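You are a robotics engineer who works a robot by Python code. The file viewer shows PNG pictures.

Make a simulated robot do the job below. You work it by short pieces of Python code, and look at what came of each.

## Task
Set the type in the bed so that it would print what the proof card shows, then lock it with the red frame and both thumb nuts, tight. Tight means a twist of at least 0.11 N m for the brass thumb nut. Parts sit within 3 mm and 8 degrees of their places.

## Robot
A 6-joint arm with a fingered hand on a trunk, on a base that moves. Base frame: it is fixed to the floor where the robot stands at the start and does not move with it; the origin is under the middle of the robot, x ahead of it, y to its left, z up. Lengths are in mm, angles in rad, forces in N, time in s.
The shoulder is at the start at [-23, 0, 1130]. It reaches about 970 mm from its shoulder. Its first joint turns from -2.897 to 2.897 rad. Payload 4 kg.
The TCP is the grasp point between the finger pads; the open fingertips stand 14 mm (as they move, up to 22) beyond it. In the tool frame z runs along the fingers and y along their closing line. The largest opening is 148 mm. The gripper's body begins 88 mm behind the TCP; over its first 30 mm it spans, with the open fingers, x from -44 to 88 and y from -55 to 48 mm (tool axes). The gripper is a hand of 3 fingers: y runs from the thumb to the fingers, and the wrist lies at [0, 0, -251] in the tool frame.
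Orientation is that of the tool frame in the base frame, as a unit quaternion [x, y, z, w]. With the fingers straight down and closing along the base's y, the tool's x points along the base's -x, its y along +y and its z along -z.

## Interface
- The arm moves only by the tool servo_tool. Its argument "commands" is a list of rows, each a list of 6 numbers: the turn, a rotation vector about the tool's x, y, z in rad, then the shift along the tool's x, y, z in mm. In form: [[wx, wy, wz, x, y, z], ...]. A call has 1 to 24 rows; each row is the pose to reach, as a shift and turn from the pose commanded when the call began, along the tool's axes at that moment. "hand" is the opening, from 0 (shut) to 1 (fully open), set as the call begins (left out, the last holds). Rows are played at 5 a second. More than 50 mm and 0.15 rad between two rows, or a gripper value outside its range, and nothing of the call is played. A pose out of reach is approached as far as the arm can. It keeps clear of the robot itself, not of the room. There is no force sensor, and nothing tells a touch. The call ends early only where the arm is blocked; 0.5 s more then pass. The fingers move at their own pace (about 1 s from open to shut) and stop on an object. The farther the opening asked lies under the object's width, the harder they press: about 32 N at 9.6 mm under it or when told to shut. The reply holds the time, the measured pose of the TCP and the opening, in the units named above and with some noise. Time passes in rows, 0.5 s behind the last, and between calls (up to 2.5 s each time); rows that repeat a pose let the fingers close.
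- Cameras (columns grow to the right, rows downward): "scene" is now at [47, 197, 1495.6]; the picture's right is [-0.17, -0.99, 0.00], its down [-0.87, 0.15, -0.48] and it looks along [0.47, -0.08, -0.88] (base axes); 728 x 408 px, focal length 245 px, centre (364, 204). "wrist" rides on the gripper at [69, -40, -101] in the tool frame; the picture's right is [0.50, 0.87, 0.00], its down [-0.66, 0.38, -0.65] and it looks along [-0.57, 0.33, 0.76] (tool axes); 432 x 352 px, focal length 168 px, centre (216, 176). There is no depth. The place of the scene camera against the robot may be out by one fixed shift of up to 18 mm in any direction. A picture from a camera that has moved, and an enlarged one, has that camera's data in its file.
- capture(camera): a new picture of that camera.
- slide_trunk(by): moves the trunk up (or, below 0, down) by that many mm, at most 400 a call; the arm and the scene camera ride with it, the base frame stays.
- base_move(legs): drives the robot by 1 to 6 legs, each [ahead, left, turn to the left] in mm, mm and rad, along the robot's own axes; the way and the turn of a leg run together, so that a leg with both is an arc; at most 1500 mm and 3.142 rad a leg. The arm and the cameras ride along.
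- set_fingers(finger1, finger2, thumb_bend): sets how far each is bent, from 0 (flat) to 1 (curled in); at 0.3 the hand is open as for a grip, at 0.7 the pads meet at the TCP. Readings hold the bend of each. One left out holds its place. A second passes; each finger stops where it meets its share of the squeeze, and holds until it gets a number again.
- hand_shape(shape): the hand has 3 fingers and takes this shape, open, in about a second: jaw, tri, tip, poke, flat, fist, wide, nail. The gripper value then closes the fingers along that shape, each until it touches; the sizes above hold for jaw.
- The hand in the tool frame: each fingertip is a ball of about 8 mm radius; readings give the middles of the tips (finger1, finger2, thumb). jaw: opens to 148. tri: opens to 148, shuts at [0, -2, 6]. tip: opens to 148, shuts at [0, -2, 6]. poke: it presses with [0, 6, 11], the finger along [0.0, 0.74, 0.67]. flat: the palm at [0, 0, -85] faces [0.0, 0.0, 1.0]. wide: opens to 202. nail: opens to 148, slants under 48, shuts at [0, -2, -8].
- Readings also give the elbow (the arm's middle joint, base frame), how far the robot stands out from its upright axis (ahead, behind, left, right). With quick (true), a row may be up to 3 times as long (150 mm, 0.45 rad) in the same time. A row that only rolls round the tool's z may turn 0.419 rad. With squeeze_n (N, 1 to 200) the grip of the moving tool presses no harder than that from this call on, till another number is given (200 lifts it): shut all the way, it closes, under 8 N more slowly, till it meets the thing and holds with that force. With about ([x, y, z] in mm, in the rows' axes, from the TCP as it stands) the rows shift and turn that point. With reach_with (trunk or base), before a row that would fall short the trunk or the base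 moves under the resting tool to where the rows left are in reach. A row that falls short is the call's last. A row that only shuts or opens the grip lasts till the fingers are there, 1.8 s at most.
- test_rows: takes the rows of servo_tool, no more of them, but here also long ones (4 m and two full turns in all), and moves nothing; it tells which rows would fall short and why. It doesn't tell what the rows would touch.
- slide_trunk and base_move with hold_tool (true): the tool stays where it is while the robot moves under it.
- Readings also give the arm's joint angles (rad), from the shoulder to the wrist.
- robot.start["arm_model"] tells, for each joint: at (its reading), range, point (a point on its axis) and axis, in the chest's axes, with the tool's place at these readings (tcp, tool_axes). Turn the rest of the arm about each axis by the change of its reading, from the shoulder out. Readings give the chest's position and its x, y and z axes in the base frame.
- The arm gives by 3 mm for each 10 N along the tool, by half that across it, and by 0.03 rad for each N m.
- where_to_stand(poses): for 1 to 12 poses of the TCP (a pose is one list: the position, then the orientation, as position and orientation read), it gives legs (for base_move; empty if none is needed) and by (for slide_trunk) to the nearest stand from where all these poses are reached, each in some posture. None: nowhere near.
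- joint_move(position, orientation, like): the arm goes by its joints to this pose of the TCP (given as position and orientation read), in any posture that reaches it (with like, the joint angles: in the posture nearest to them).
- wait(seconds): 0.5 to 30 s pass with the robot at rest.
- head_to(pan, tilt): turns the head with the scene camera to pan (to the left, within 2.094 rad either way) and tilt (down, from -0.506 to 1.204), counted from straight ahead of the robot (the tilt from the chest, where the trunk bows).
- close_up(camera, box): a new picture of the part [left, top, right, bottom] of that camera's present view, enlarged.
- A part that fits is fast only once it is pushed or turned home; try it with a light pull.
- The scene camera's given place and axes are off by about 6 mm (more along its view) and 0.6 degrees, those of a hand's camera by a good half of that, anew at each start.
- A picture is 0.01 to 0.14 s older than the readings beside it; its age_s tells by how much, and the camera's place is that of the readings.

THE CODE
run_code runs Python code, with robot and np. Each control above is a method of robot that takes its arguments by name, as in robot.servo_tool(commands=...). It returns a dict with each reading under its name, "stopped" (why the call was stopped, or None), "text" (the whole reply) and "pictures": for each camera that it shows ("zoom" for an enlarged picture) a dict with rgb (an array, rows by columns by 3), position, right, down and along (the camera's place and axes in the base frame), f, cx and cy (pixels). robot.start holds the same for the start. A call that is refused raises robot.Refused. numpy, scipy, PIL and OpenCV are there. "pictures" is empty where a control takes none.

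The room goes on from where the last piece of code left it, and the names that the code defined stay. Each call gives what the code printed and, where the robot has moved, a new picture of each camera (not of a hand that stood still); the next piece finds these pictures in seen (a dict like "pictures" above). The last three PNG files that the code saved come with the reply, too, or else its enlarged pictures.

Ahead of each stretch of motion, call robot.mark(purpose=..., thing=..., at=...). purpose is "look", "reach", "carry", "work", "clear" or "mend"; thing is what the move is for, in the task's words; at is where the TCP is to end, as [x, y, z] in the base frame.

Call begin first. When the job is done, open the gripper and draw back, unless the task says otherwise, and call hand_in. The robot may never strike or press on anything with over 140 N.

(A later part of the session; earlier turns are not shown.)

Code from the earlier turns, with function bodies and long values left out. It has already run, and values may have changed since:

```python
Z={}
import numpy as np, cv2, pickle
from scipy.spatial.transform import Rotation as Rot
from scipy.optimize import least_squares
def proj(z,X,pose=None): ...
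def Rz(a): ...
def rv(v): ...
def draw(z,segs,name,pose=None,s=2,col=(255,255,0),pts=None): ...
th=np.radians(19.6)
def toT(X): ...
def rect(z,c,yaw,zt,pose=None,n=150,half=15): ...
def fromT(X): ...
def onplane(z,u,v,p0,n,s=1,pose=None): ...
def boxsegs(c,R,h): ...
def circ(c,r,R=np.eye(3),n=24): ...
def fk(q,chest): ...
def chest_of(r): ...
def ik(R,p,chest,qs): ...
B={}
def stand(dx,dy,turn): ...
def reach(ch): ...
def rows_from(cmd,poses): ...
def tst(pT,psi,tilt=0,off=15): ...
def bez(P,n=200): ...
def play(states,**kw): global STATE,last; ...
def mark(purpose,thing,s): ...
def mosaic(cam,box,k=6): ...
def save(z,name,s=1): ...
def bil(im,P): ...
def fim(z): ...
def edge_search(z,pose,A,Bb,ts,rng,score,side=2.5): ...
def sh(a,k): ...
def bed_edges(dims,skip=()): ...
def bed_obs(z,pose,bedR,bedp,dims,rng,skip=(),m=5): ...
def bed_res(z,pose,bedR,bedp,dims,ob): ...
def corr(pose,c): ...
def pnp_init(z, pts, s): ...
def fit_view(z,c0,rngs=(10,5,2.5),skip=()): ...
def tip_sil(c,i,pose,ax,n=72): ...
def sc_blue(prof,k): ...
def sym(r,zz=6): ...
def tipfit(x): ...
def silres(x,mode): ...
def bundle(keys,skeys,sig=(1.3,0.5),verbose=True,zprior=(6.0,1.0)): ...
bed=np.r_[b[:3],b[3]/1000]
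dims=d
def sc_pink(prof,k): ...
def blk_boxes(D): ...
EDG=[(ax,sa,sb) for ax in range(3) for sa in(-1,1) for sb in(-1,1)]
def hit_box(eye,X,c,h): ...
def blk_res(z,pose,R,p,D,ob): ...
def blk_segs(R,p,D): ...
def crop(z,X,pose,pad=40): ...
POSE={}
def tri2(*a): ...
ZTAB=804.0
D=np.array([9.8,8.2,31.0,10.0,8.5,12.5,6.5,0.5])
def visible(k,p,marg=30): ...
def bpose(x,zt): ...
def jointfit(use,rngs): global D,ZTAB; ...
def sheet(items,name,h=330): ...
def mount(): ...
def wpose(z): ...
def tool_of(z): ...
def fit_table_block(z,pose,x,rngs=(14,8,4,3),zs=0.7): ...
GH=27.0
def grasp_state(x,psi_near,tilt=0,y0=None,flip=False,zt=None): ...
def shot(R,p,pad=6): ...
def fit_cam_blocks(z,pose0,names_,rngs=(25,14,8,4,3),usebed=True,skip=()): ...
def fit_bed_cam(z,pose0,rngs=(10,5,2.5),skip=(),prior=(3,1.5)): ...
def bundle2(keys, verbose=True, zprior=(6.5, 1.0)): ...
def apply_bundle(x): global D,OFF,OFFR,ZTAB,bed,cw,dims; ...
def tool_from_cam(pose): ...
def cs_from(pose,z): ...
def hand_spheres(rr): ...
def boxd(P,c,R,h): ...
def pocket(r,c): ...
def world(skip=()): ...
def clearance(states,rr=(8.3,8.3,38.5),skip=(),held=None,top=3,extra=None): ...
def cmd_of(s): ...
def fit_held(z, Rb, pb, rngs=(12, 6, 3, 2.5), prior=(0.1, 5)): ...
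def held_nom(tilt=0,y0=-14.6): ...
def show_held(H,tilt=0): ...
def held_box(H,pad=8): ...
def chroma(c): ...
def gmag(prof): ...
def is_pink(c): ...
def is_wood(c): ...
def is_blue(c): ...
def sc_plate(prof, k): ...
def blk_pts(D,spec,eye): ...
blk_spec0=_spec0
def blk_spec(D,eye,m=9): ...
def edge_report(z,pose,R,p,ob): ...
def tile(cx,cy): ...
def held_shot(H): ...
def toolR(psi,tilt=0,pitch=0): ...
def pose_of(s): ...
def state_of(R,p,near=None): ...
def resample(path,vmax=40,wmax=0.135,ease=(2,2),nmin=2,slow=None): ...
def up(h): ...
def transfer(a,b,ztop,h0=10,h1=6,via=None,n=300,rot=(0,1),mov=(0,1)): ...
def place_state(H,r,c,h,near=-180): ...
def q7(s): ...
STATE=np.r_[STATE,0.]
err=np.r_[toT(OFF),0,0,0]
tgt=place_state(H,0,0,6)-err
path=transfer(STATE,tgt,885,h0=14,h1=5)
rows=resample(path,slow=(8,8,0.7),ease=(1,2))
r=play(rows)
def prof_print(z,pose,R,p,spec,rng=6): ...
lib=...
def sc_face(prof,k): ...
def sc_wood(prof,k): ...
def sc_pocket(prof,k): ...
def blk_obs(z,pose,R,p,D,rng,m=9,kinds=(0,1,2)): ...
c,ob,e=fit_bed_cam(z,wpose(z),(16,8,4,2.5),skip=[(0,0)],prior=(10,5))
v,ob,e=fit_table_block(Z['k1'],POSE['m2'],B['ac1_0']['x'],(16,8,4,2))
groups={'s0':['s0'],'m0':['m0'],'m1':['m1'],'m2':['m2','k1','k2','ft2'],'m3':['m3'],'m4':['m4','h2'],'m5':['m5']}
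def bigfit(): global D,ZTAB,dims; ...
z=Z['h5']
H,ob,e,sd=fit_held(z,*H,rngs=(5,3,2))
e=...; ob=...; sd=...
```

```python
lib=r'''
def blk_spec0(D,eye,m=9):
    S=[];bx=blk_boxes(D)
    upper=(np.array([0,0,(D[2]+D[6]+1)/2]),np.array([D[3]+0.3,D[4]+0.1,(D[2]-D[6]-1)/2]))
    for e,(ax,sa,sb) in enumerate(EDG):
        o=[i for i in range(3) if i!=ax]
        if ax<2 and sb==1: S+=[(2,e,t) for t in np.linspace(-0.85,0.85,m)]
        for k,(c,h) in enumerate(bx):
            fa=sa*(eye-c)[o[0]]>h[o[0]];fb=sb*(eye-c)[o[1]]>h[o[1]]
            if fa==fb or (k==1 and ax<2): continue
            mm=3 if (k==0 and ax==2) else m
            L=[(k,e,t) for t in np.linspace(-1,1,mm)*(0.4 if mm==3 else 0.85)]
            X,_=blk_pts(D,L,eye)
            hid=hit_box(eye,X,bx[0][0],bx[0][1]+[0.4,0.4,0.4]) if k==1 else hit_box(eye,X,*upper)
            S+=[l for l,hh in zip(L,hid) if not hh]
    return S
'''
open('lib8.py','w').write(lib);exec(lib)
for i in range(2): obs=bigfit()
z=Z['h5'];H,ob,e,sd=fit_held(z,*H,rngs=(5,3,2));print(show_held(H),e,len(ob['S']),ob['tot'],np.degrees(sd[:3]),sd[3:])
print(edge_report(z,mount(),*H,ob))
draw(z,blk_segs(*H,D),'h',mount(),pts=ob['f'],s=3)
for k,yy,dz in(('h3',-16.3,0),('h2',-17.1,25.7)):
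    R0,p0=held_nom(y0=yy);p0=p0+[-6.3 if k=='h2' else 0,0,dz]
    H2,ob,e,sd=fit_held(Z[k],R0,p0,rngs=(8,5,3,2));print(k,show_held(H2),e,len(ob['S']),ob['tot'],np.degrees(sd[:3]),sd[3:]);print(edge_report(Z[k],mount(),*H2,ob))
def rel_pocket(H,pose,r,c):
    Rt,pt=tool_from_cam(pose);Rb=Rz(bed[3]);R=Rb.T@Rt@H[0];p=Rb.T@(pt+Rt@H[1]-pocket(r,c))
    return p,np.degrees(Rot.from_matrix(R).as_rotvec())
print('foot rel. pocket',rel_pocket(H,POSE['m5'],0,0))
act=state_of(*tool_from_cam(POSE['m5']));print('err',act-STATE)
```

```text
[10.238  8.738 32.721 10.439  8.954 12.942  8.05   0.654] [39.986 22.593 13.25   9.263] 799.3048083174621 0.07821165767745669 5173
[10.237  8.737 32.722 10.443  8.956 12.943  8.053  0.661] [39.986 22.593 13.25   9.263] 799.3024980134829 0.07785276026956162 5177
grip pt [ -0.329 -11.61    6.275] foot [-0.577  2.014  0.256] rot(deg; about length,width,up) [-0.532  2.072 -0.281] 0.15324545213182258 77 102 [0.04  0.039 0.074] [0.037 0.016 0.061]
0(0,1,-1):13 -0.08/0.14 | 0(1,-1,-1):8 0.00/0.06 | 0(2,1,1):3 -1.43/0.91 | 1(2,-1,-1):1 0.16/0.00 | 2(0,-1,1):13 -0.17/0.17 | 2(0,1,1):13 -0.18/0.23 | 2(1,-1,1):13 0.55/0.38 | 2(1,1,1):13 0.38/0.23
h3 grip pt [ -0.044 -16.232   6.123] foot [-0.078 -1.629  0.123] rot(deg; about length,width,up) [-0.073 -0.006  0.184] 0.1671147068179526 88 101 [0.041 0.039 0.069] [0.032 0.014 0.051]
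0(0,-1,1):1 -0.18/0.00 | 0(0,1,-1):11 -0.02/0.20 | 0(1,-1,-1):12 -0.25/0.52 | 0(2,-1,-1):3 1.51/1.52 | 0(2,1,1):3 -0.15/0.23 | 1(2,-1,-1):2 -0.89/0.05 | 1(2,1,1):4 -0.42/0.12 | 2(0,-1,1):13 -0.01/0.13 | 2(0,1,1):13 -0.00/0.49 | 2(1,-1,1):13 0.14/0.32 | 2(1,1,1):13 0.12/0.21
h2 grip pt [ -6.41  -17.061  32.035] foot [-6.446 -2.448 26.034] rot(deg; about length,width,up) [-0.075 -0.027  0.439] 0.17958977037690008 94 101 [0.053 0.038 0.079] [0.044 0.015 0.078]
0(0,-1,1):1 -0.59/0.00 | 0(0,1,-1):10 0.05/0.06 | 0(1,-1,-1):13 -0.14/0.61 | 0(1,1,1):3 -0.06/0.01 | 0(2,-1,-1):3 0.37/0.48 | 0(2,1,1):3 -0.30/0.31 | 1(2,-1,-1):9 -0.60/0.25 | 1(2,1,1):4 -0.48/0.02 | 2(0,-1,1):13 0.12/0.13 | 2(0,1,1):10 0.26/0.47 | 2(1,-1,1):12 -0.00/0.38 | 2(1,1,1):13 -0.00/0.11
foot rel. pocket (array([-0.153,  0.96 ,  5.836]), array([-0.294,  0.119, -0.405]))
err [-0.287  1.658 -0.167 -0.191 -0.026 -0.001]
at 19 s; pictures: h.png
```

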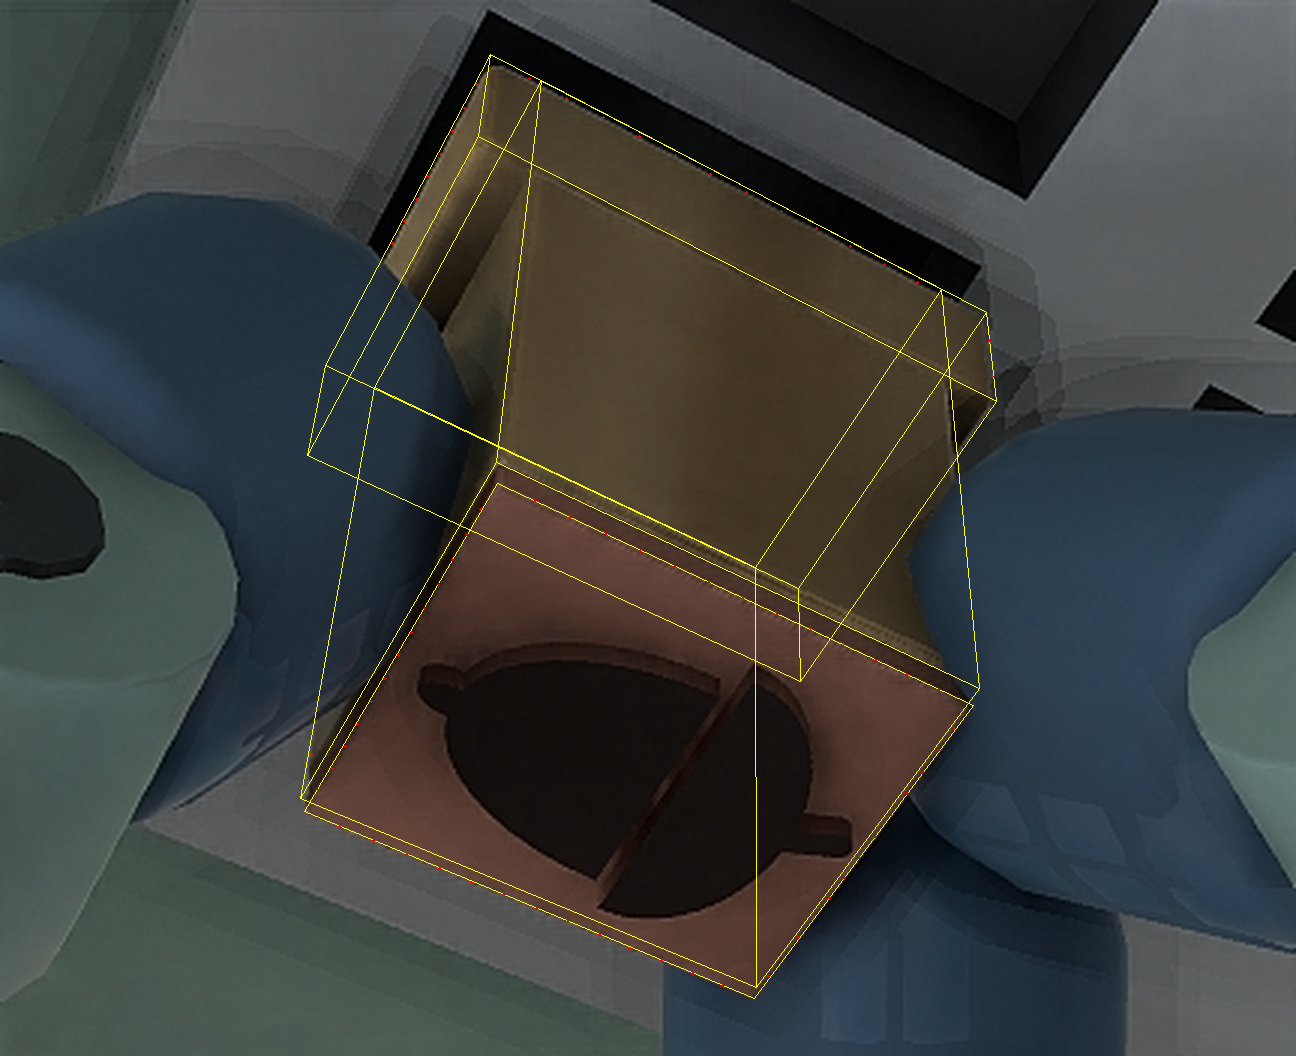

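```python
pc_=pocket(0,1)+Rz(bed[3])@[dims[2],-dims[3],0];zz=Z['h5']
print((proj(zz,[pc_,pc_-[0,0,6],pc_-[0,0,7],pc_-[0,0,8],pc_-[0,0,9]],POSE['m5'])+.5)*3)
FILLED=[]
def bed_view(r,c,name=None,skip=None):
    z0=robot.capture(camera='wrist')['pictures']['wrist']
    z=mosaic('wrist',[170,1,386,176],k=6)
    sk=list(FILLED)+[(r,c)] if skip is None else skip
    cc,ob,e=fit_bed_cam(z,wpose(z),(18,8,4,2.5),skip=sk,prior=(10,5))
    pose=corr(wpose(z),cc)
    if name: Z[name]=z;POSE[name]=pose
    return z,pose,len(ob['e']),e
tgt=place_state(H,0,0,1.3)-(act-STATE)
r=play(resample(bez([STATE,tgt+up(2),tgt]),vmax=3,ease=(0,1)))
z,pose,n_,e=bed_view(0,0,'m6');print(n_,e)
act=state_of(*tool_from_cam(pose));print('err',act-STATE,'foot',rel_pocket(H,pose,0,0))
z=Z['h6']=held_shot(H);H2,ob,e,sd=fit_held(z,*H,rngs=(3,2));print(show_held(H2),e,len(ob['S']));print(edge_report(z,mount(),*H2,ob));print('foot',rel_pocket(H2,pose,0,0))
save(z,'hraw',3)
```

```text
[[1025.96   199.741]
 [1018.295  142.386]
 [1017.062  133.159]
 [1015.841  124.022]
 [1014.632  114.975]]
249 0.11685540301993905
err [ 0.132  1.237  0.637 -0.102  0.117 -0.123] foot (array([ 0.495, -0.351,  2.079]), array([ 0.144, -0.121,  0.094]))
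grip pt [ -0.386 -11.596   6.348] foot [-0.619  2.026  0.33 ] rot(deg; about length,width,up) [-0.498  2.075 -0.205] 0.16546180146391934 78
0(0,1,-1):13 -0.09/0.14 | 0(1,-1,-1):8 0.04/0.08 | 0(1,1,1):2 0.54/2.02 | 0(2,1,1):3 0.05/0.51 | 1(2,-1,-1):1 0.83/0.00 | 2(0,-1,1):13 -0.29/0.17 | 2(0,1,1):13 -0.08/0.52 | 2(1,-1,1):12 0.33/0.41 | 2(1,1,1):13 0.27/0.23
foot (array([ 0.51 , -0.391,  2.006]), array([ 0.176, -0.118,  0.171]))
at 19 s; pictures: scene, wrist, hraw.png
```

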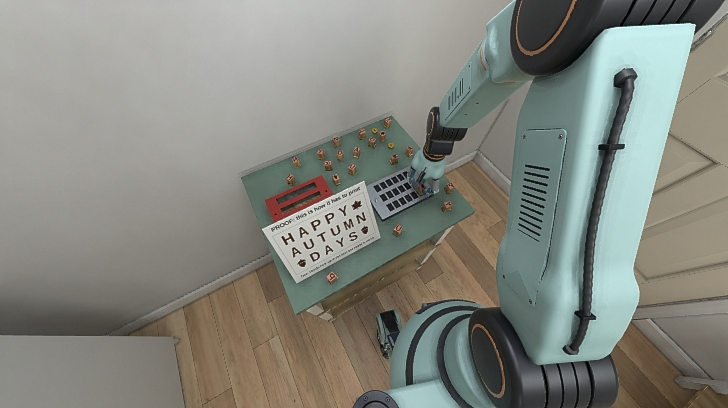

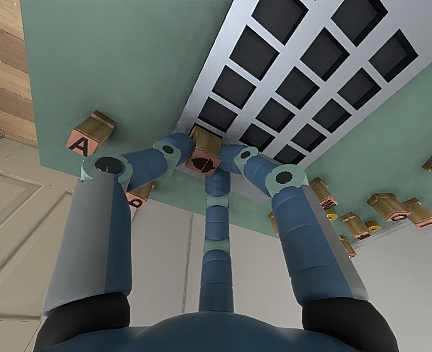

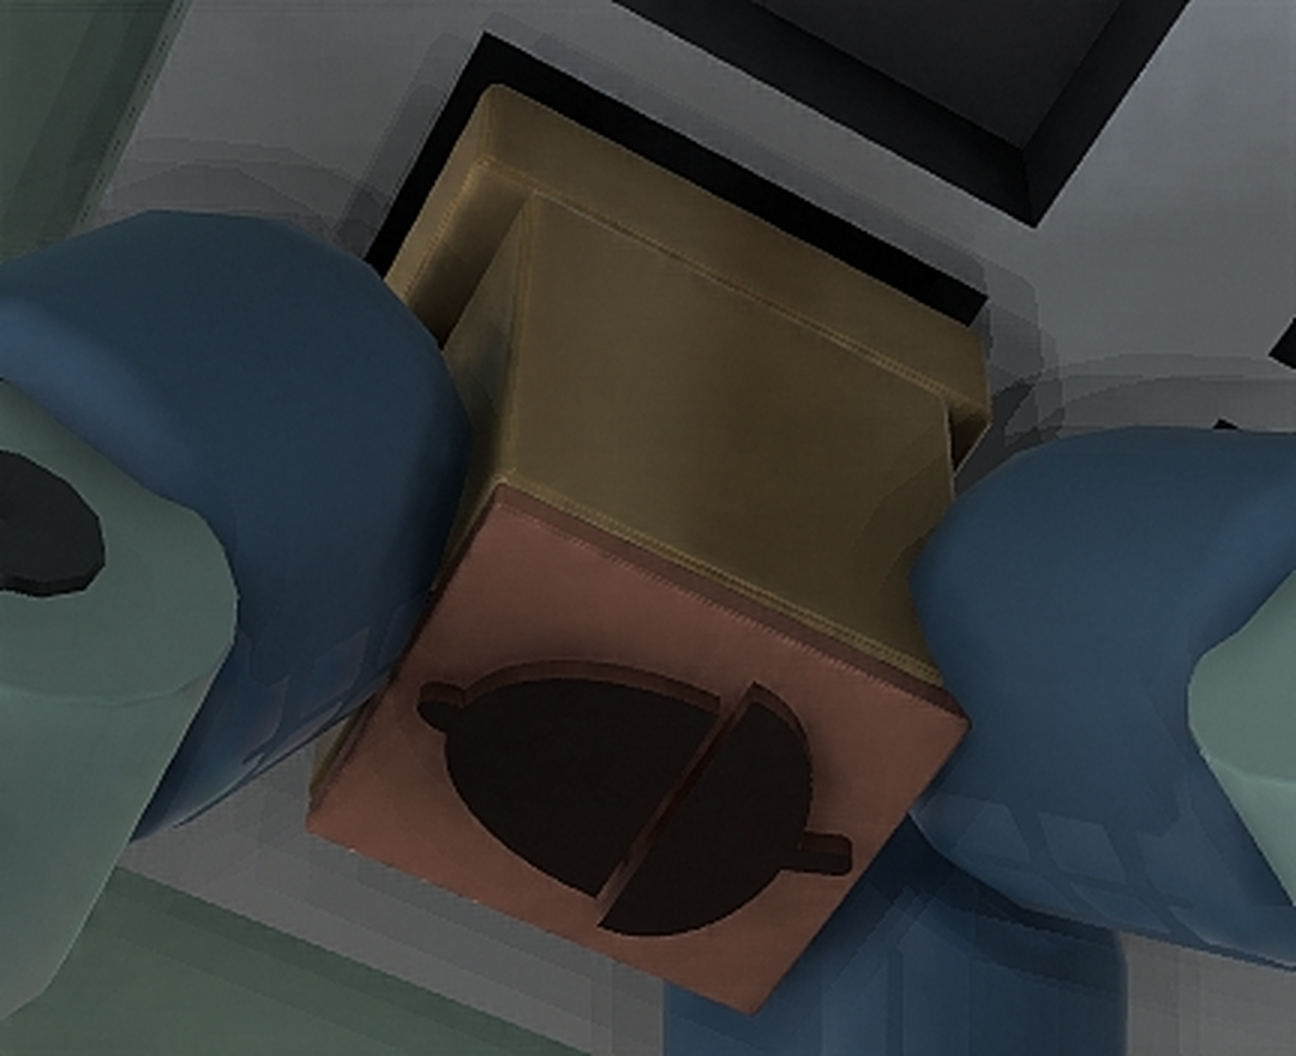

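```python
def bed_view(r,c,name=None,skip=None,box=[170,1,386,176],k=6):
    z=mosaic('wrist',box,k=k)
    sk=list(FILLED)+[(r,c)] if skip is None else skip
    cc,ob,e=fit_bed_cam(z,wpose(z),(18,8,4,2.5),skip=sk,prior=(10,5))
    pose=corr(wpose(z),cc)
    if name: Z[name]=z;POSE[name]=pose
    save(z,'bv',0.3)
    return z,pose,len(ob['e']),e
print(Z['m5']['age_s'],Z['m6']['age_s'])
r=robot.wait(seconds=0.5);print(r['clock'],r['joint angles'],r['position'])
z,pose,n_,e=bed_view(0,0,'m7');print(n_,e,z['age_s'])
act=state_of(*tool_from_cam(pose));print('err',act-STATE,'foot',rel_pocket(H,pose,0,0))
```

```text
0.043 0.046
20.0 [0.103, 0.529, 0.0, 2.054, 0.099, 0.403, -0.532] [421.3, -39.2, 855.3]
249 0.11960842034246189 0.025
err [-0.054  1.291  0.471 -0.098  0.126 -0.132] foot (array([ 0.314, -0.294,  1.911]), array([ 0.153, -0.13 ,  0.098]))
at 20 s; pictures: scene, wrist, bv.png
```

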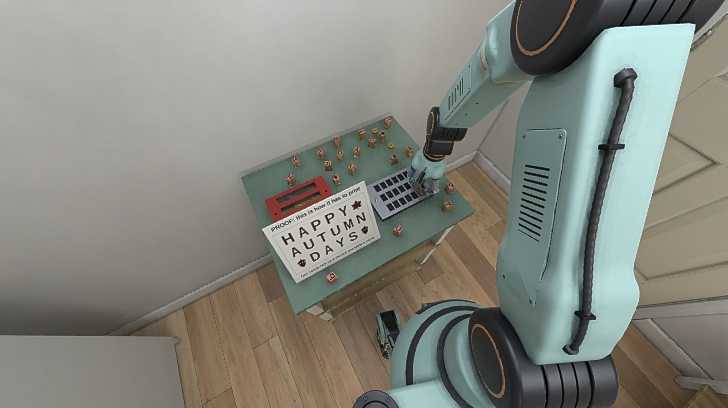

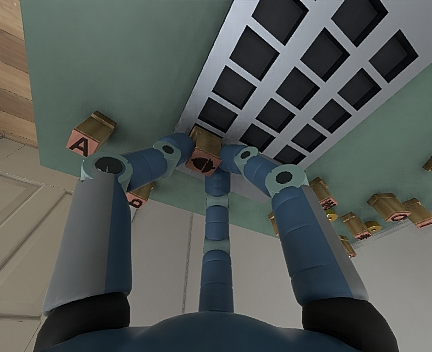

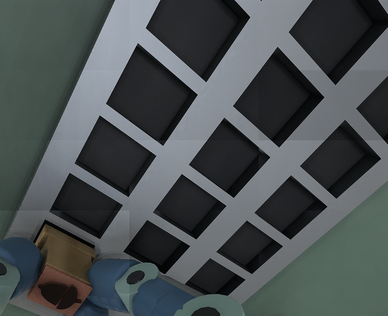

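```python
def foot_now(H,r,c,name=None):
    z,pose,n_,e=bed_view(r,c,name);p,w=rel_pocket(H,pose,r,c);act=state_of(*tool_from_cam(pose))
    print('n %d e %.2f'%(n_,e),'err',act-STATE,'foot',p,w);return p,w,pose
def dstate(d): return np.r_[toT(Rz(bed[3])@np.array(d,float)),0,0,0]
r=play([STATE+dstate([-0.25,0.25,-1.3])]);print(r['joint angles'])
p,w,pose=foot_now(H,0,0,'m8')
```

```text
[0.103, 0.534, 0.0, 2.053, 0.101, 0.4, -0.534]
n 239 e 0.12 err [ 0.23   1.032 -0.418 -0.102  0.15  -0.115] foot [ 0.339 -0.286 -0.275] [ 0.177 -0.113  0.095]
at 20 s; pictures: scene, wrist, bv.png
```

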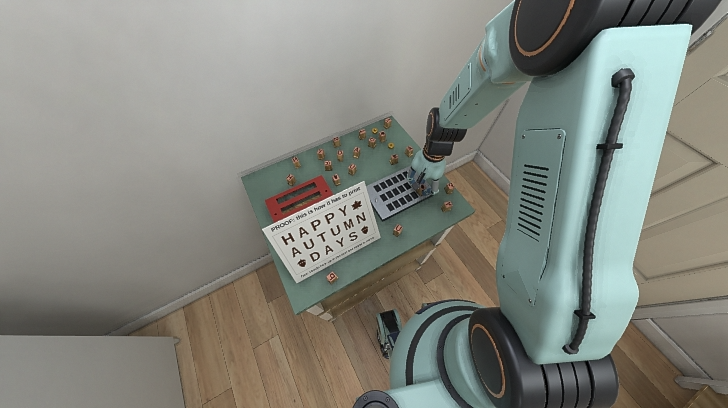

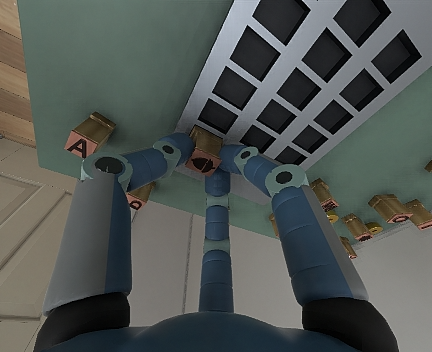

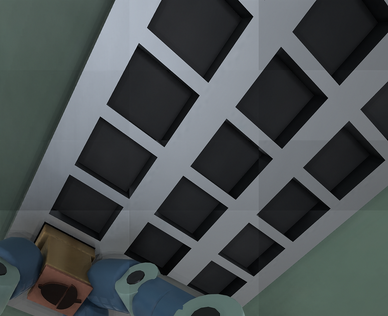

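```python
def held_now(H,pose,r,c,show=True,rngs=(5,3,2)):
    z=held_shot(H);H2,ob,e,sd=fit_held(z,*H,rngs=rngs);print(show_held(H2),'e %.2f n %d'%(e,len(ob['S'])))
    if pose is not None: print('   foot',*rel_pocket(H2,pose,r,c))
    if show: draw(z,[],'h',mount(),pts=ob['f'],s=2)
    return H2,z,ob
H2,z,ob=held_now(H,pose,0,0);print(edge_report(z,mount(),*H2,ob));save(z,'hraw',3)
```

```text
grip pt [ -0.39  -11.586   6.364] foot [-0.632  2.029  0.345] rot(deg; about length,width,up) [-0.518  2.091 -0.204] e 0.17 n 79
   foot [ 0.358 -0.339 -0.364] [ 0.189 -0.094  0.172]
0(0,1,-1):13 -0.06/0.16 | 0(1,-1,-1):8 0.03/0.09 | 0(1,1,1):2 1.57/0.78 | 0(2,1,1):3 -1.13/0.52 | 1(2,-1,-1):1 1.66/0.00 | 2(0,-1,1):13 -0.33/0.17 | 2(0,1,1):13 -0.07/0.26 | 2(1,-1,1):13 0.41/0.43 | 2(1,1,1):13 0.25/0.25
at 20 s; pictures: h.png, hraw.png
```

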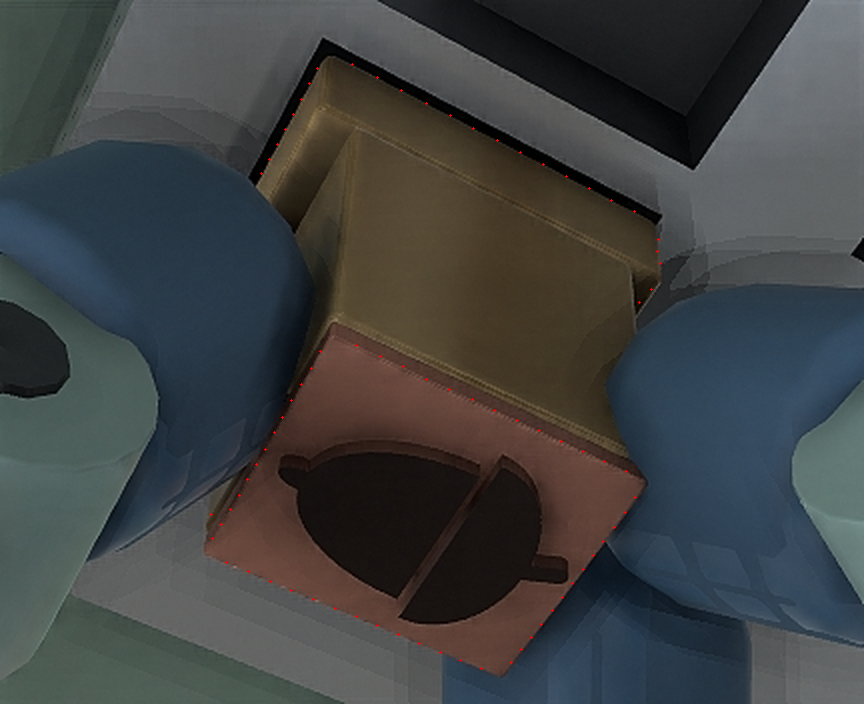

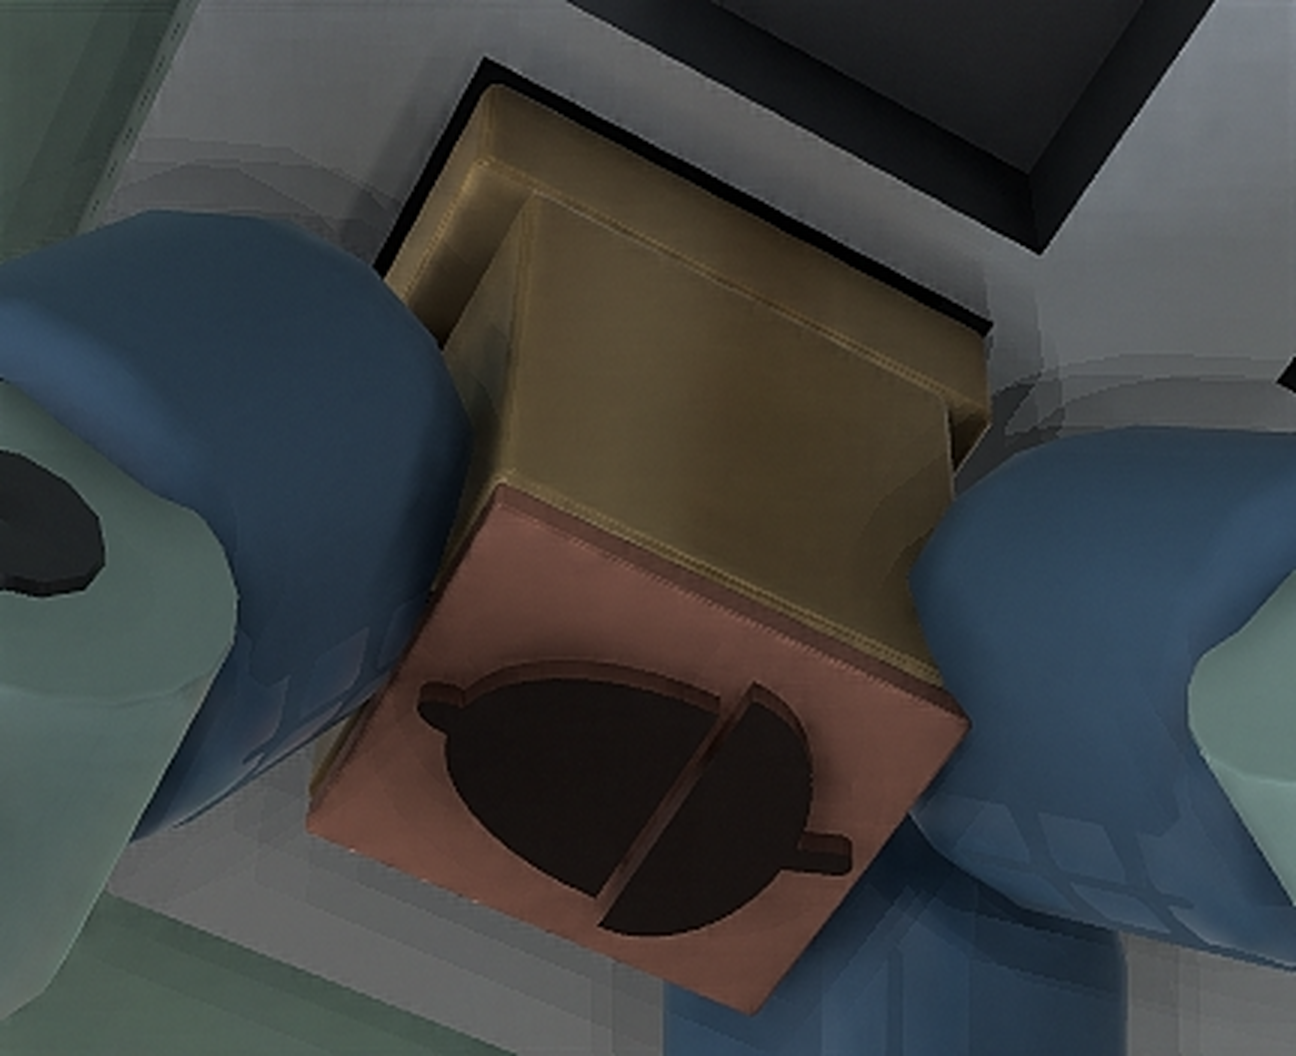

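```python
r=play([STATE+dstate([-0.15,0.15,-2]),STATE+dstate([-0.2,0.2,-4])]);print(r['joint angles'],r['fingertips'])
p,w,pose=foot_now(H,0,0,'m9')
H2,z,ob=held_now(H,pose,0,0);print(edge_report(z,mount(),*H2,ob))
```

```text
[0.103, 0.541, 0.0, 2.053, 0.103, 0.393, -0.536] [[6.7, 5.4, 7.6], [-7.3, 4.3, 6.3], [0.4, -26.3, 7.5]]
n 237 e 0.12 err [ 0.367  0.88   0.534 -0.1    0.142 -0.118] foot [ 0.28  -0.242 -3.322] [ 0.169 -0.115  0.097]
grip pt [ -0.952 -11.302   7.043] foot [-1.554  2.752  1.031] rot(deg; about length,width,up) [-1.277  1.161  0.244] e 0.13 n 64
   foot [ 1.054 -1.204 -4.081] [-0.582 -1.031  0.601]
0(0,1,-1):2 0.38/0.02 | 0(1,-1,-1):7 0.03/0.24 | 0(2,1,1):3 -0.54/0.68 | 1(2,-1,-1):1 -0.08/0.00 | 2(0,-1,1):13 -0.01/0.16 | 2(0,1,1):13 -0.09/0.52 | 2(1,-1,1):12 0.05/0.24 | 2(1,1,1):13 0.03/0.68
at 21 s; pictures: scene, wrist, bv.png, h.png
```

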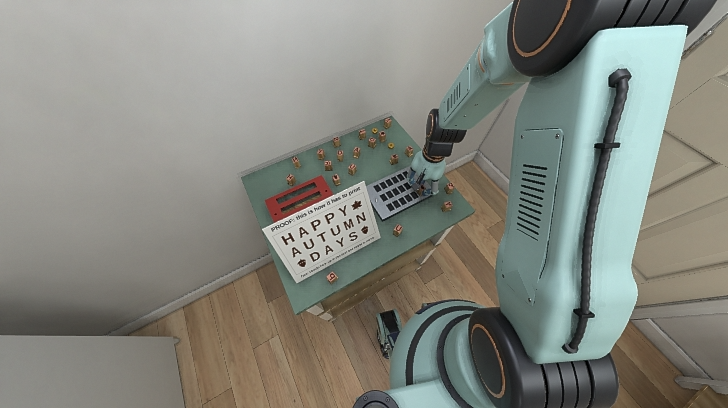

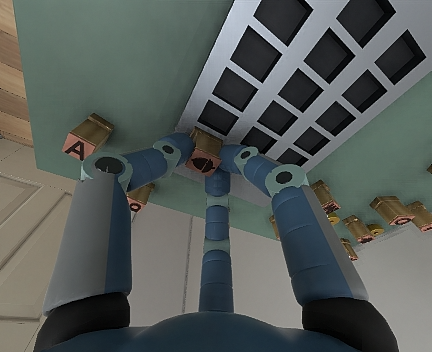

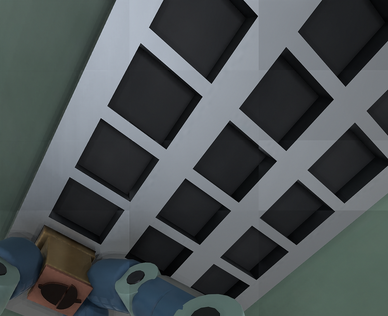

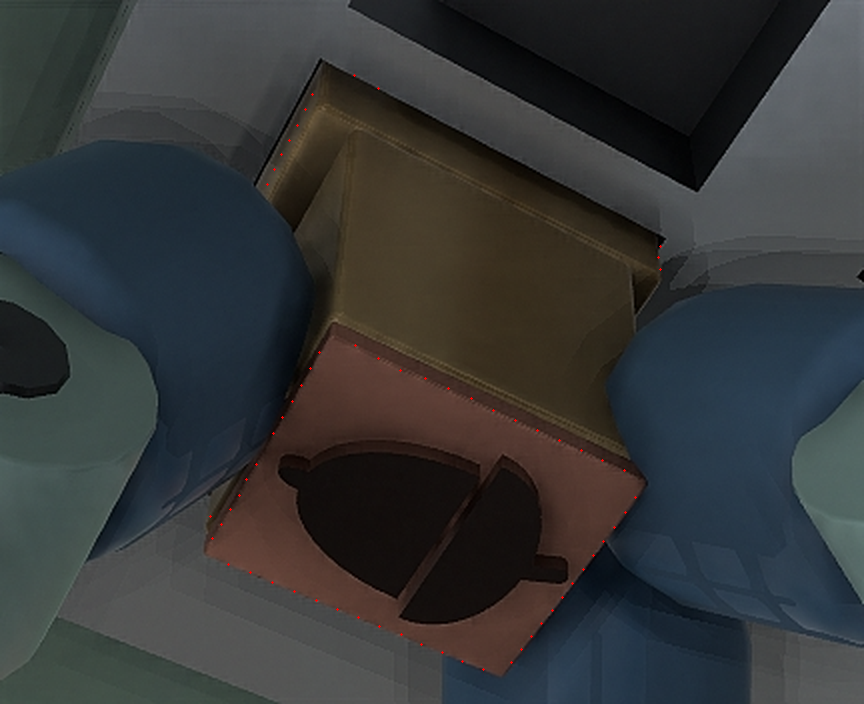

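```python
r=play([STATE+dstate([-0.1,0.1,-2.3]),STATE+dstate([-0.1,0.1,-4.2])]);print(r['fingertips'])
mark('clear','acorn type',STATE+up(25))
r=robot.set_fingers(finger1=0.65,finger2=0.65,thumb_bend=0.57);print(r['fingertips'],r['bend'])
p,w,pose=foot_now(H,0,0,'m10')
z=held_shot(H);save(z,'hraw',2)
def seated(z,pose,r,c,rngs=(10,5,3,2)):
    # block pose from its face and body edges, foot centred near the pocket
    Rb=Rz(bed[3]);o=pocket(r,c);x=np.array([0,0,0,0,0,-8.2])
    P=lambda x:(Rb@rv(x[:3]),o+Rb@x[3:])
    for rng in rngs:
        ob=blk_obs(z,pose,*P(x),D,rng,m=11,kinds=(1,2))
        s=least_squares(lambda x:np.r_[blk_res(z,pose,*P(x),D,ob)/0.3,x[:2]/0.02,x[2]/0.05,x[3:5]/0.25,(x[5]+8.2)/3],x,loss='soft_l1',x_scale=[.02]*3+[1]*3);x=s.x
    return np.r_[np.degrees(x[:3]),x[3:]],len(ob['S']),round(np.median(np.abs(s.fun))*0.3,2)
print(seated(z,pose,0,0))
```

```text
[[6.7, 5.4, 7.6], [-7.3, 4.3, 6.3], [0.4, -26.3, 7.5]]
[[14.5, 8.9, 6.8], [-15.8, 9.1, 6.2], [0.3, -33.6, 6.2]] [0.65, 0.65, 0.56]
n 222 e 0.12 err [ 0.471  0.774  0.1   -0.099  0.132 -0.133] foot [ 0.294 -0.253 -7.96 ] [ 0.159 -0.131  0.097]
(array([-0.109, -0.01 ,  0.209, -0.276, -0.183, -8.292]), 52, np.float64(0.2))
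at 23 s; pictures: scene, wrist, bv.png, hraw.png
```

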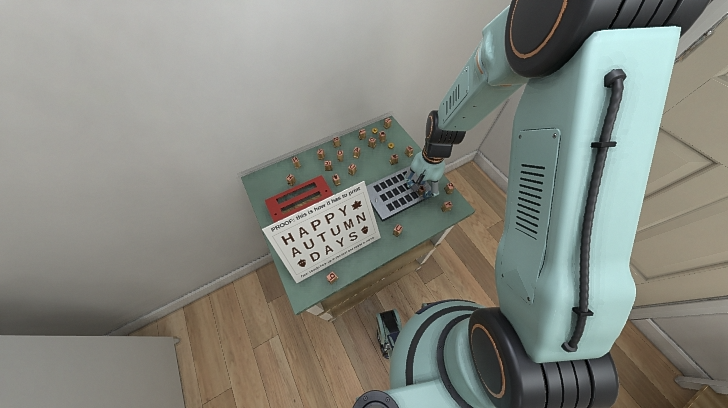

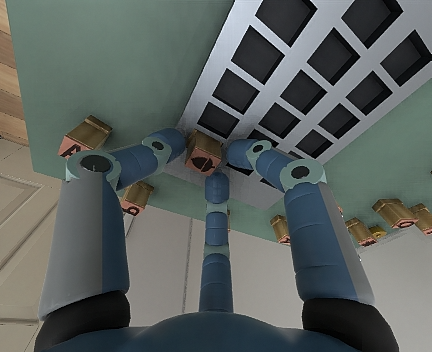

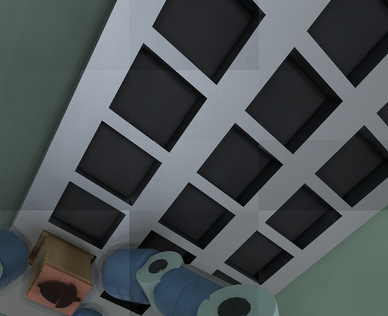

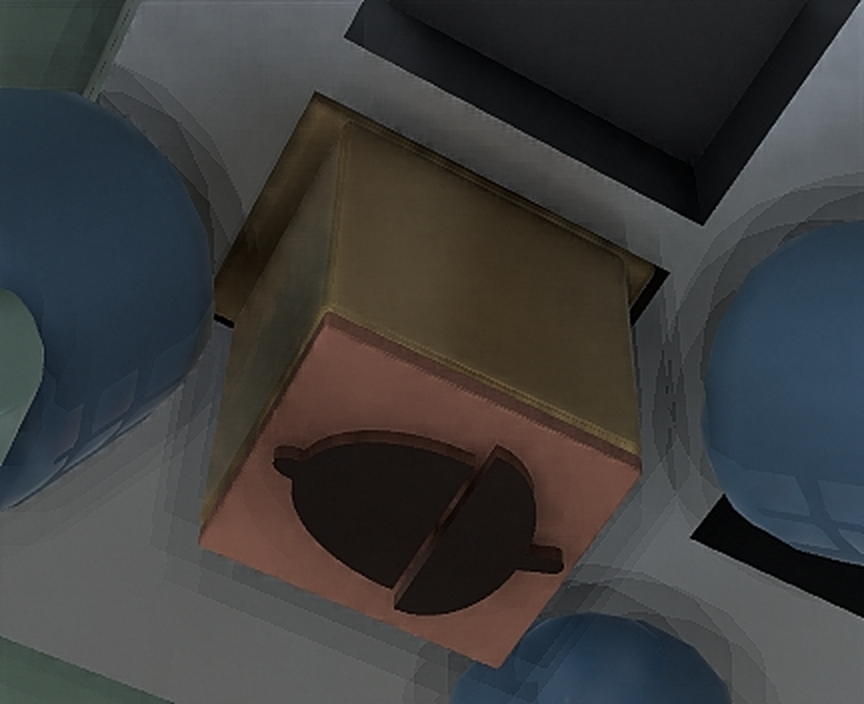

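```python
lib=r'''
YG=-11.0
OPEN=(17.7,17.7,32.5);SHUT=(10,10,27)
def set_placed(name,r,c):
    p=pocket(r,c);B[name].update(x=np.r_[p[:2],bed[3]],z=p[2]-8.3,cell=(r,c));FILLED.append((r,c))
def gstate(x,near,tilt=0,y0=None,zt=None,pitch=0,flip=False):
    psi=np.degrees(x[2]-th)+(0 if flip else 180);psi+=360*np.round((near-psi)/360)
    R=toolR(psi,tilt,pitch);p=np.array([x[0],x[1],(ZTAB if zt is None else zt)+GH])-R@[0,YG if y0 is None else y0,6]
    return np.r_[toT(p),psi,tilt,pitch]
def pick_psi(name):
    b=B[name];az=np.degrees(np.arctan2(*(toT(np.r_[b['x'][:2],0]-[-23,0,0])[1::-1])));return -180+az
ERR0=np.array([-0.5,0.9,0,0,0,0])
def plan_reach(name,tilt=0,ztop=None,via=None,rot=(0,1),mov=(0,1),hov=23,h0=17,near=None):
    g=gstate(B[name]['x'],pick_psi(name) if near is None else near,tilt);h=g+up(hov)-ERR0
    path=transfer(STATE,h,ztop or 880,h0=h0,h1=1,via=via,rot=rot,mov=mov)
    rows=resample(path,slow=(9,12,0.8),ease=(1,2))
    k=np.argmax(path[:,2]>STATE[2]+16)
    print(name,'grasp',np.round(g,1),'q7 %.0f'%q7(g),'rows',len(rows),'\n path',clearance(path[k::3]+ERR0,OPEN,top=4),'\n down',clearance([g+up(d) for d in(0,5,10,15)],OPEN,skip=(name,),top=4))
    t=robot.test_rows(commands=rows_from(pose_of(STATE),[pose_of(s) for s in list(rows[np.unique(np.linspace(0,len(rows)-1,20).astype(int))])+[g]]))['text'].split('\n')[0];print(' ',t)
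    return rows,g
def look_block(name,show=True):
    z0=robot.capture(camera='wrist')['pictures']['wrist'];x=B[name]['x']
    q=proj(z0,np.r_[x[:2],ZTAB+18],wpose(z0))[0];z=tile(*q)
    v,ob,e=fit_table_block(z,wpose(z),x,rngs=(20,12,6,3,2),zs=1.5)
    Rt,pt=tool_of(z)
    print(' %s seen: shift %s dz %.2f dyaw %.1f  e %.2f n %d/%d'%(name,np.round(toT(np.r_[v[:2]-x[:2],0])[:2],2),v[3]-ZTAB,np.degrees(v[2]-x[2]),e,len(ob['S']),ob['tot']))
    if show: draw(z,blk_segs(*bpose(v,v[3]),D),'look',wpose(z),pts=ob['f'],s=1)
    good=e<0.35 and len(ob['S'])>0.5*ob['tot']
    return v,state_of(Rt,pt),good,z
def go_down(name,v,act,tilt=0,y0=None):
    err=act-STATE;err[4:]=0
    g=gstate(v[:3],STATE[3],tilt,y0=y0,zt=v[3]);g[:4]-=err[:4]
    rows=resample(bez([STATE,g+up(20),g+up(12),g]),vmax=9,ease=(1,2))
    return play(rows)
'''
open('lib9.py','w').write(lib);exec(lib)
B.pop('ac1_0');set_placed('ac1',0,0)
rows,g=plan_reach('D')
```

```text
D grasp [627.8 -14.6 832.3 -33.9   0.    0. ] q7 -148 rows 23 
 path [(6.5, 'ac1', 0, 14), (11.1, 'D', 103, 14), (17.3, 'R', 103, 7), (20.0, 'stud-1', 0, 7)] 
 down [(4.0, 'R', 0, 9), (14.2, 'U1', 0, 2), (17.7, 'table', 0, 0), (21.2, 'S', 0, 16)]
  every row is in reach
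at 23 s; pictures: scene, wrist
```

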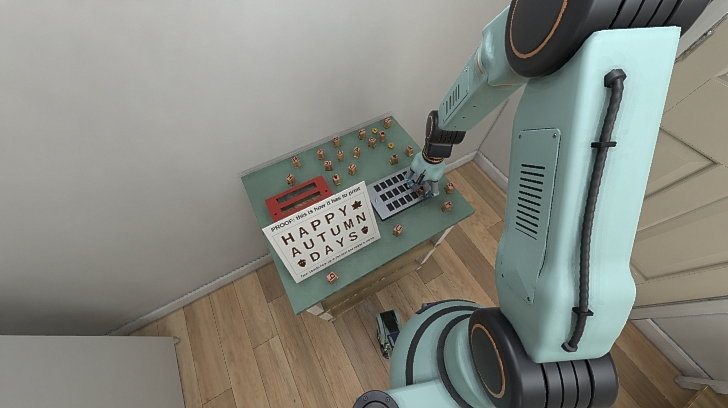

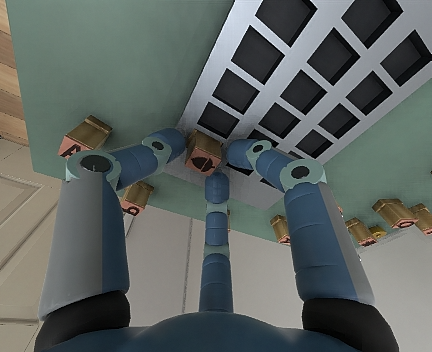

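```python
mark('reach','D type',g);r=play(rows);print(r['fingertips'],r['bend'])
v,act,good,z=look_block('D')
if good:
    r=go_down('D',v,act)
    z=held_shot(held_nom(y0=YG));H,ob,e,sd=fit_held(z,*held_nom(y0=YG),rngs=(10,5,3,2));print('before',show_held(H),e,len(ob['S']));save(z,'h0',2)
```

```text
[[15.3, 7.5, 6.6], [-15.8, 9.1, 6.2], [0.3, -33.6, 6.2]] [0.65, 0.65, 0.56]
 D seen: shift [0.46 0.19] dz -2.02 dyaw -0.2  e 0.33 n 61/72
before grip pt [  0.986 -12.364   7.144] foot [0.843 2.354 1.143] rot(deg; about length,width,up) [-0.303 -0.251  0.363] 0.2345062286320569 91
at 29 s; pictures: scene, wrist, look.png, h0.png
```

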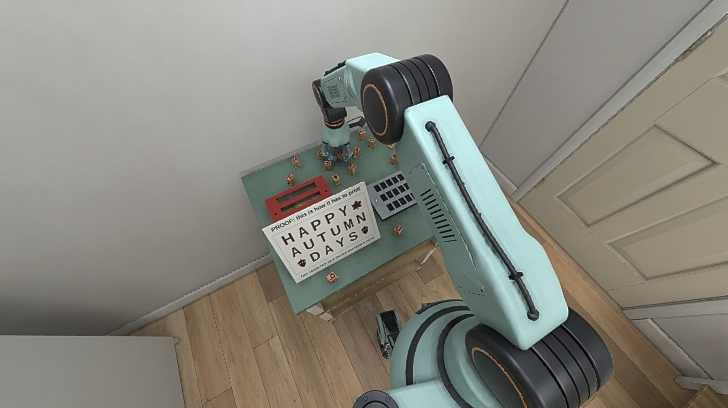

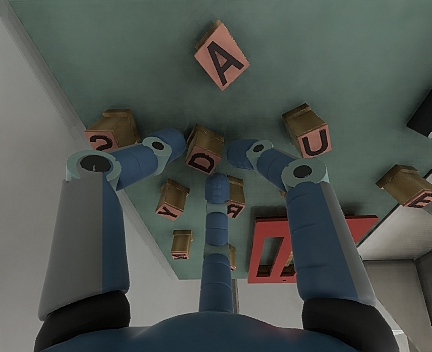

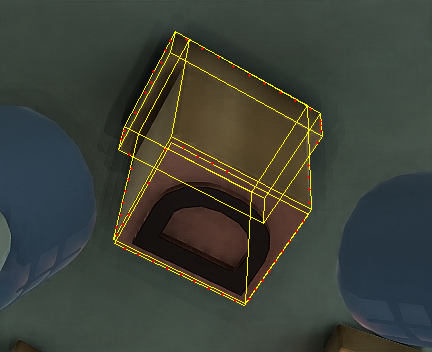

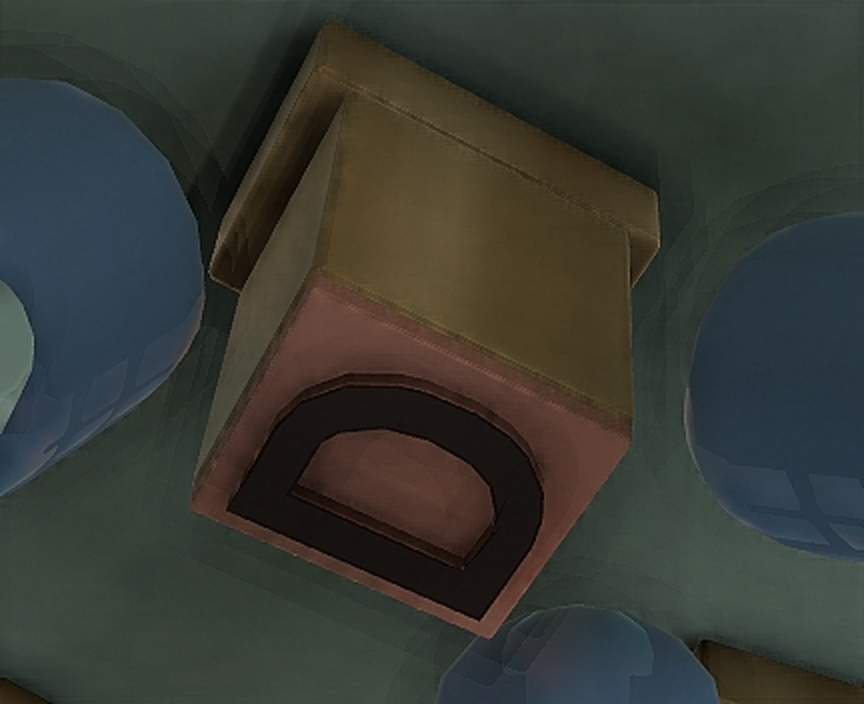

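```python
r=robot.set_fingers(finger1=0.70,finger2=0.70,thumb_bend=0.61);print(r['fingertips'],r['bend'],r['finger_gap'])
z=held_shot(H);H,ob,e,sd=fit_held(z,*H,rngs=(12,6,3,2));print('after',show_held(H),e,len(ob['S']));draw(z,[],'h',mount(),pts=ob['f'],s=2)
```

```text
[[12.2, 7.3, 8.0], [-10.7, 5.6, 8.5], [-0.1, -23.1, 4.6]] [0.66, 0.67, 0.61] 18.5
after grip pt [  6.243 -13.872  -0.199] foot [  4.79  -12.919  -9.947] rot(deg; about length,width,up) [-5.112 30.139 -6.931] 0.1712259242554503 18
at 30 s; pictures: scene, wrist, h.png
```

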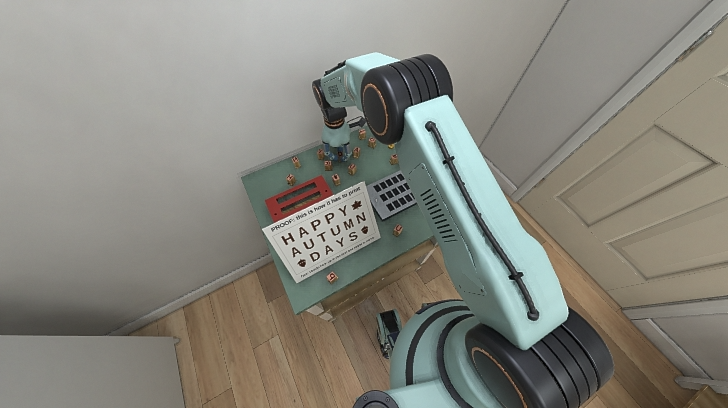

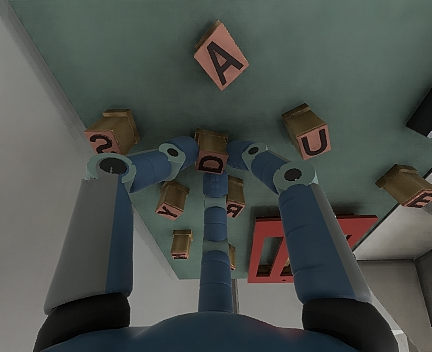

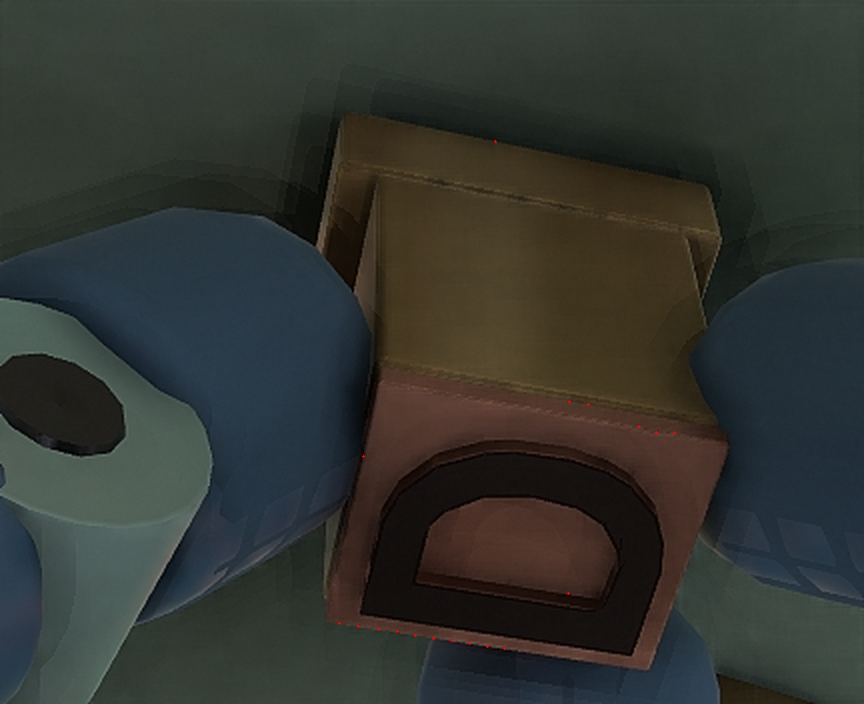

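```python
mark('mend','D type',STATE)
r=robot.set_fingers(finger1=0.65,finger2=0.65,thumb_bend=0.53);print(r['fingertips'],r['bend'])
def find_block(z,pose,x,zt=None,span=8,dyaw=25):
    # coarse search on the pink face's outline
    zt=ZTAB if zt is None else zt
    im=fim(z);a,b=chroma(im);m=(is_pink(im)|((a>0.0)&(b<0.03)&(im[...,0]>im[...,2])&(im.mean(2)<45))).astype(np.float32);m=cv2.GaussianBlur(m,(0,0),1.5)[...,None]
    t=np.linspace(-1,1,7);ring=lambda e:np.array([[sx*(D[0]+e),u*D[1],D[2]] for sx in(-1,1) for u in t*0.8]+[[u*D[0],sy*(D[1]+e),D[2]] for sy in(-1,1) for u in t*0.8])
    I,O=ring(-0.7),ring(1.6);best=(-9,None)
    g=np.arange(-span,span+0.1,0.7);G=np.array([[i,j,0] for i in g for j in g])
    for w in np.radians(np.arange(-dyaw,dyaw+1,2.5)):
        R=Rz(x[2]+w);sc=0
        for P,sg in((I,1),(O,-1)):
            X=(P@R.T)[None]+G[:,None]+[x[0],x[1],zt];sc=sc+sg*bil(m,proj(z,X.reshape(-1,3),pose)).reshape(len(G),-1).mean(1)
        i=sc.argmax()
        if sc[i]>best[0]: best=(sc[i],np.array([x[0]+G[i,0],x[1]+G[i,1],x[2]+w]))
    return best[1],best[0]
def look_block(name,show=True):
    z0=robot.capture(camera='wrist')['pictures']['wrist'];x0=B[name]['x']
    q=proj(z0,np.r_[x0[:2],ZTAB+18],wpose(z0))[0];z=tile(*q)
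    x,sc=find_block(z,wpose(z),x0)
    v,ob,e=fit_table_block(z,wpose(z),x,rngs=(12,8,5,3,2),zs=1.5)
    Rt,pt=tool_of(z)
    print(' %s seen (%.2f): shift %s dz %.2f dyaw %.1f  e %.2f n %d/%d'%(name,sc,np.round(toT(np.r_[v[:2]-x0[:2],0])[:2],2),v[3]-ZTAB,np.degrees(v[2]-x0[2]),e,len(ob['S']),ob['tot']),'in tool',np.round(Rt.T@(np.r_[v[:2],v[3]+GH]-pt),2))
    if show: draw(z,blk_segs(*bpose(v,v[3]),D),'look',wpose(z),pts=ob['f'],s=1)
    good=e<0.45 and len(ob['S'])>0.5*ob['tot'] and sc>0.6
    return v,state_of(Rt,pt),good,z
v,act,good,z=look_block('D')
```

```text
[[14.7, 9.3, 7.3], [-15.5, 9.1, 6.7], [0.9, -38.6, 5.4]] [0.64, 0.64, 0.53]
 D seen (0.96): shift [-3.02 -0.4 ] dz -0.52 dyaw 14.3  e 0.48 n 59/73 in tool [ 3.42 -9.88  6.97]
at 32 s; pictures: scene, wrist, look.png
```

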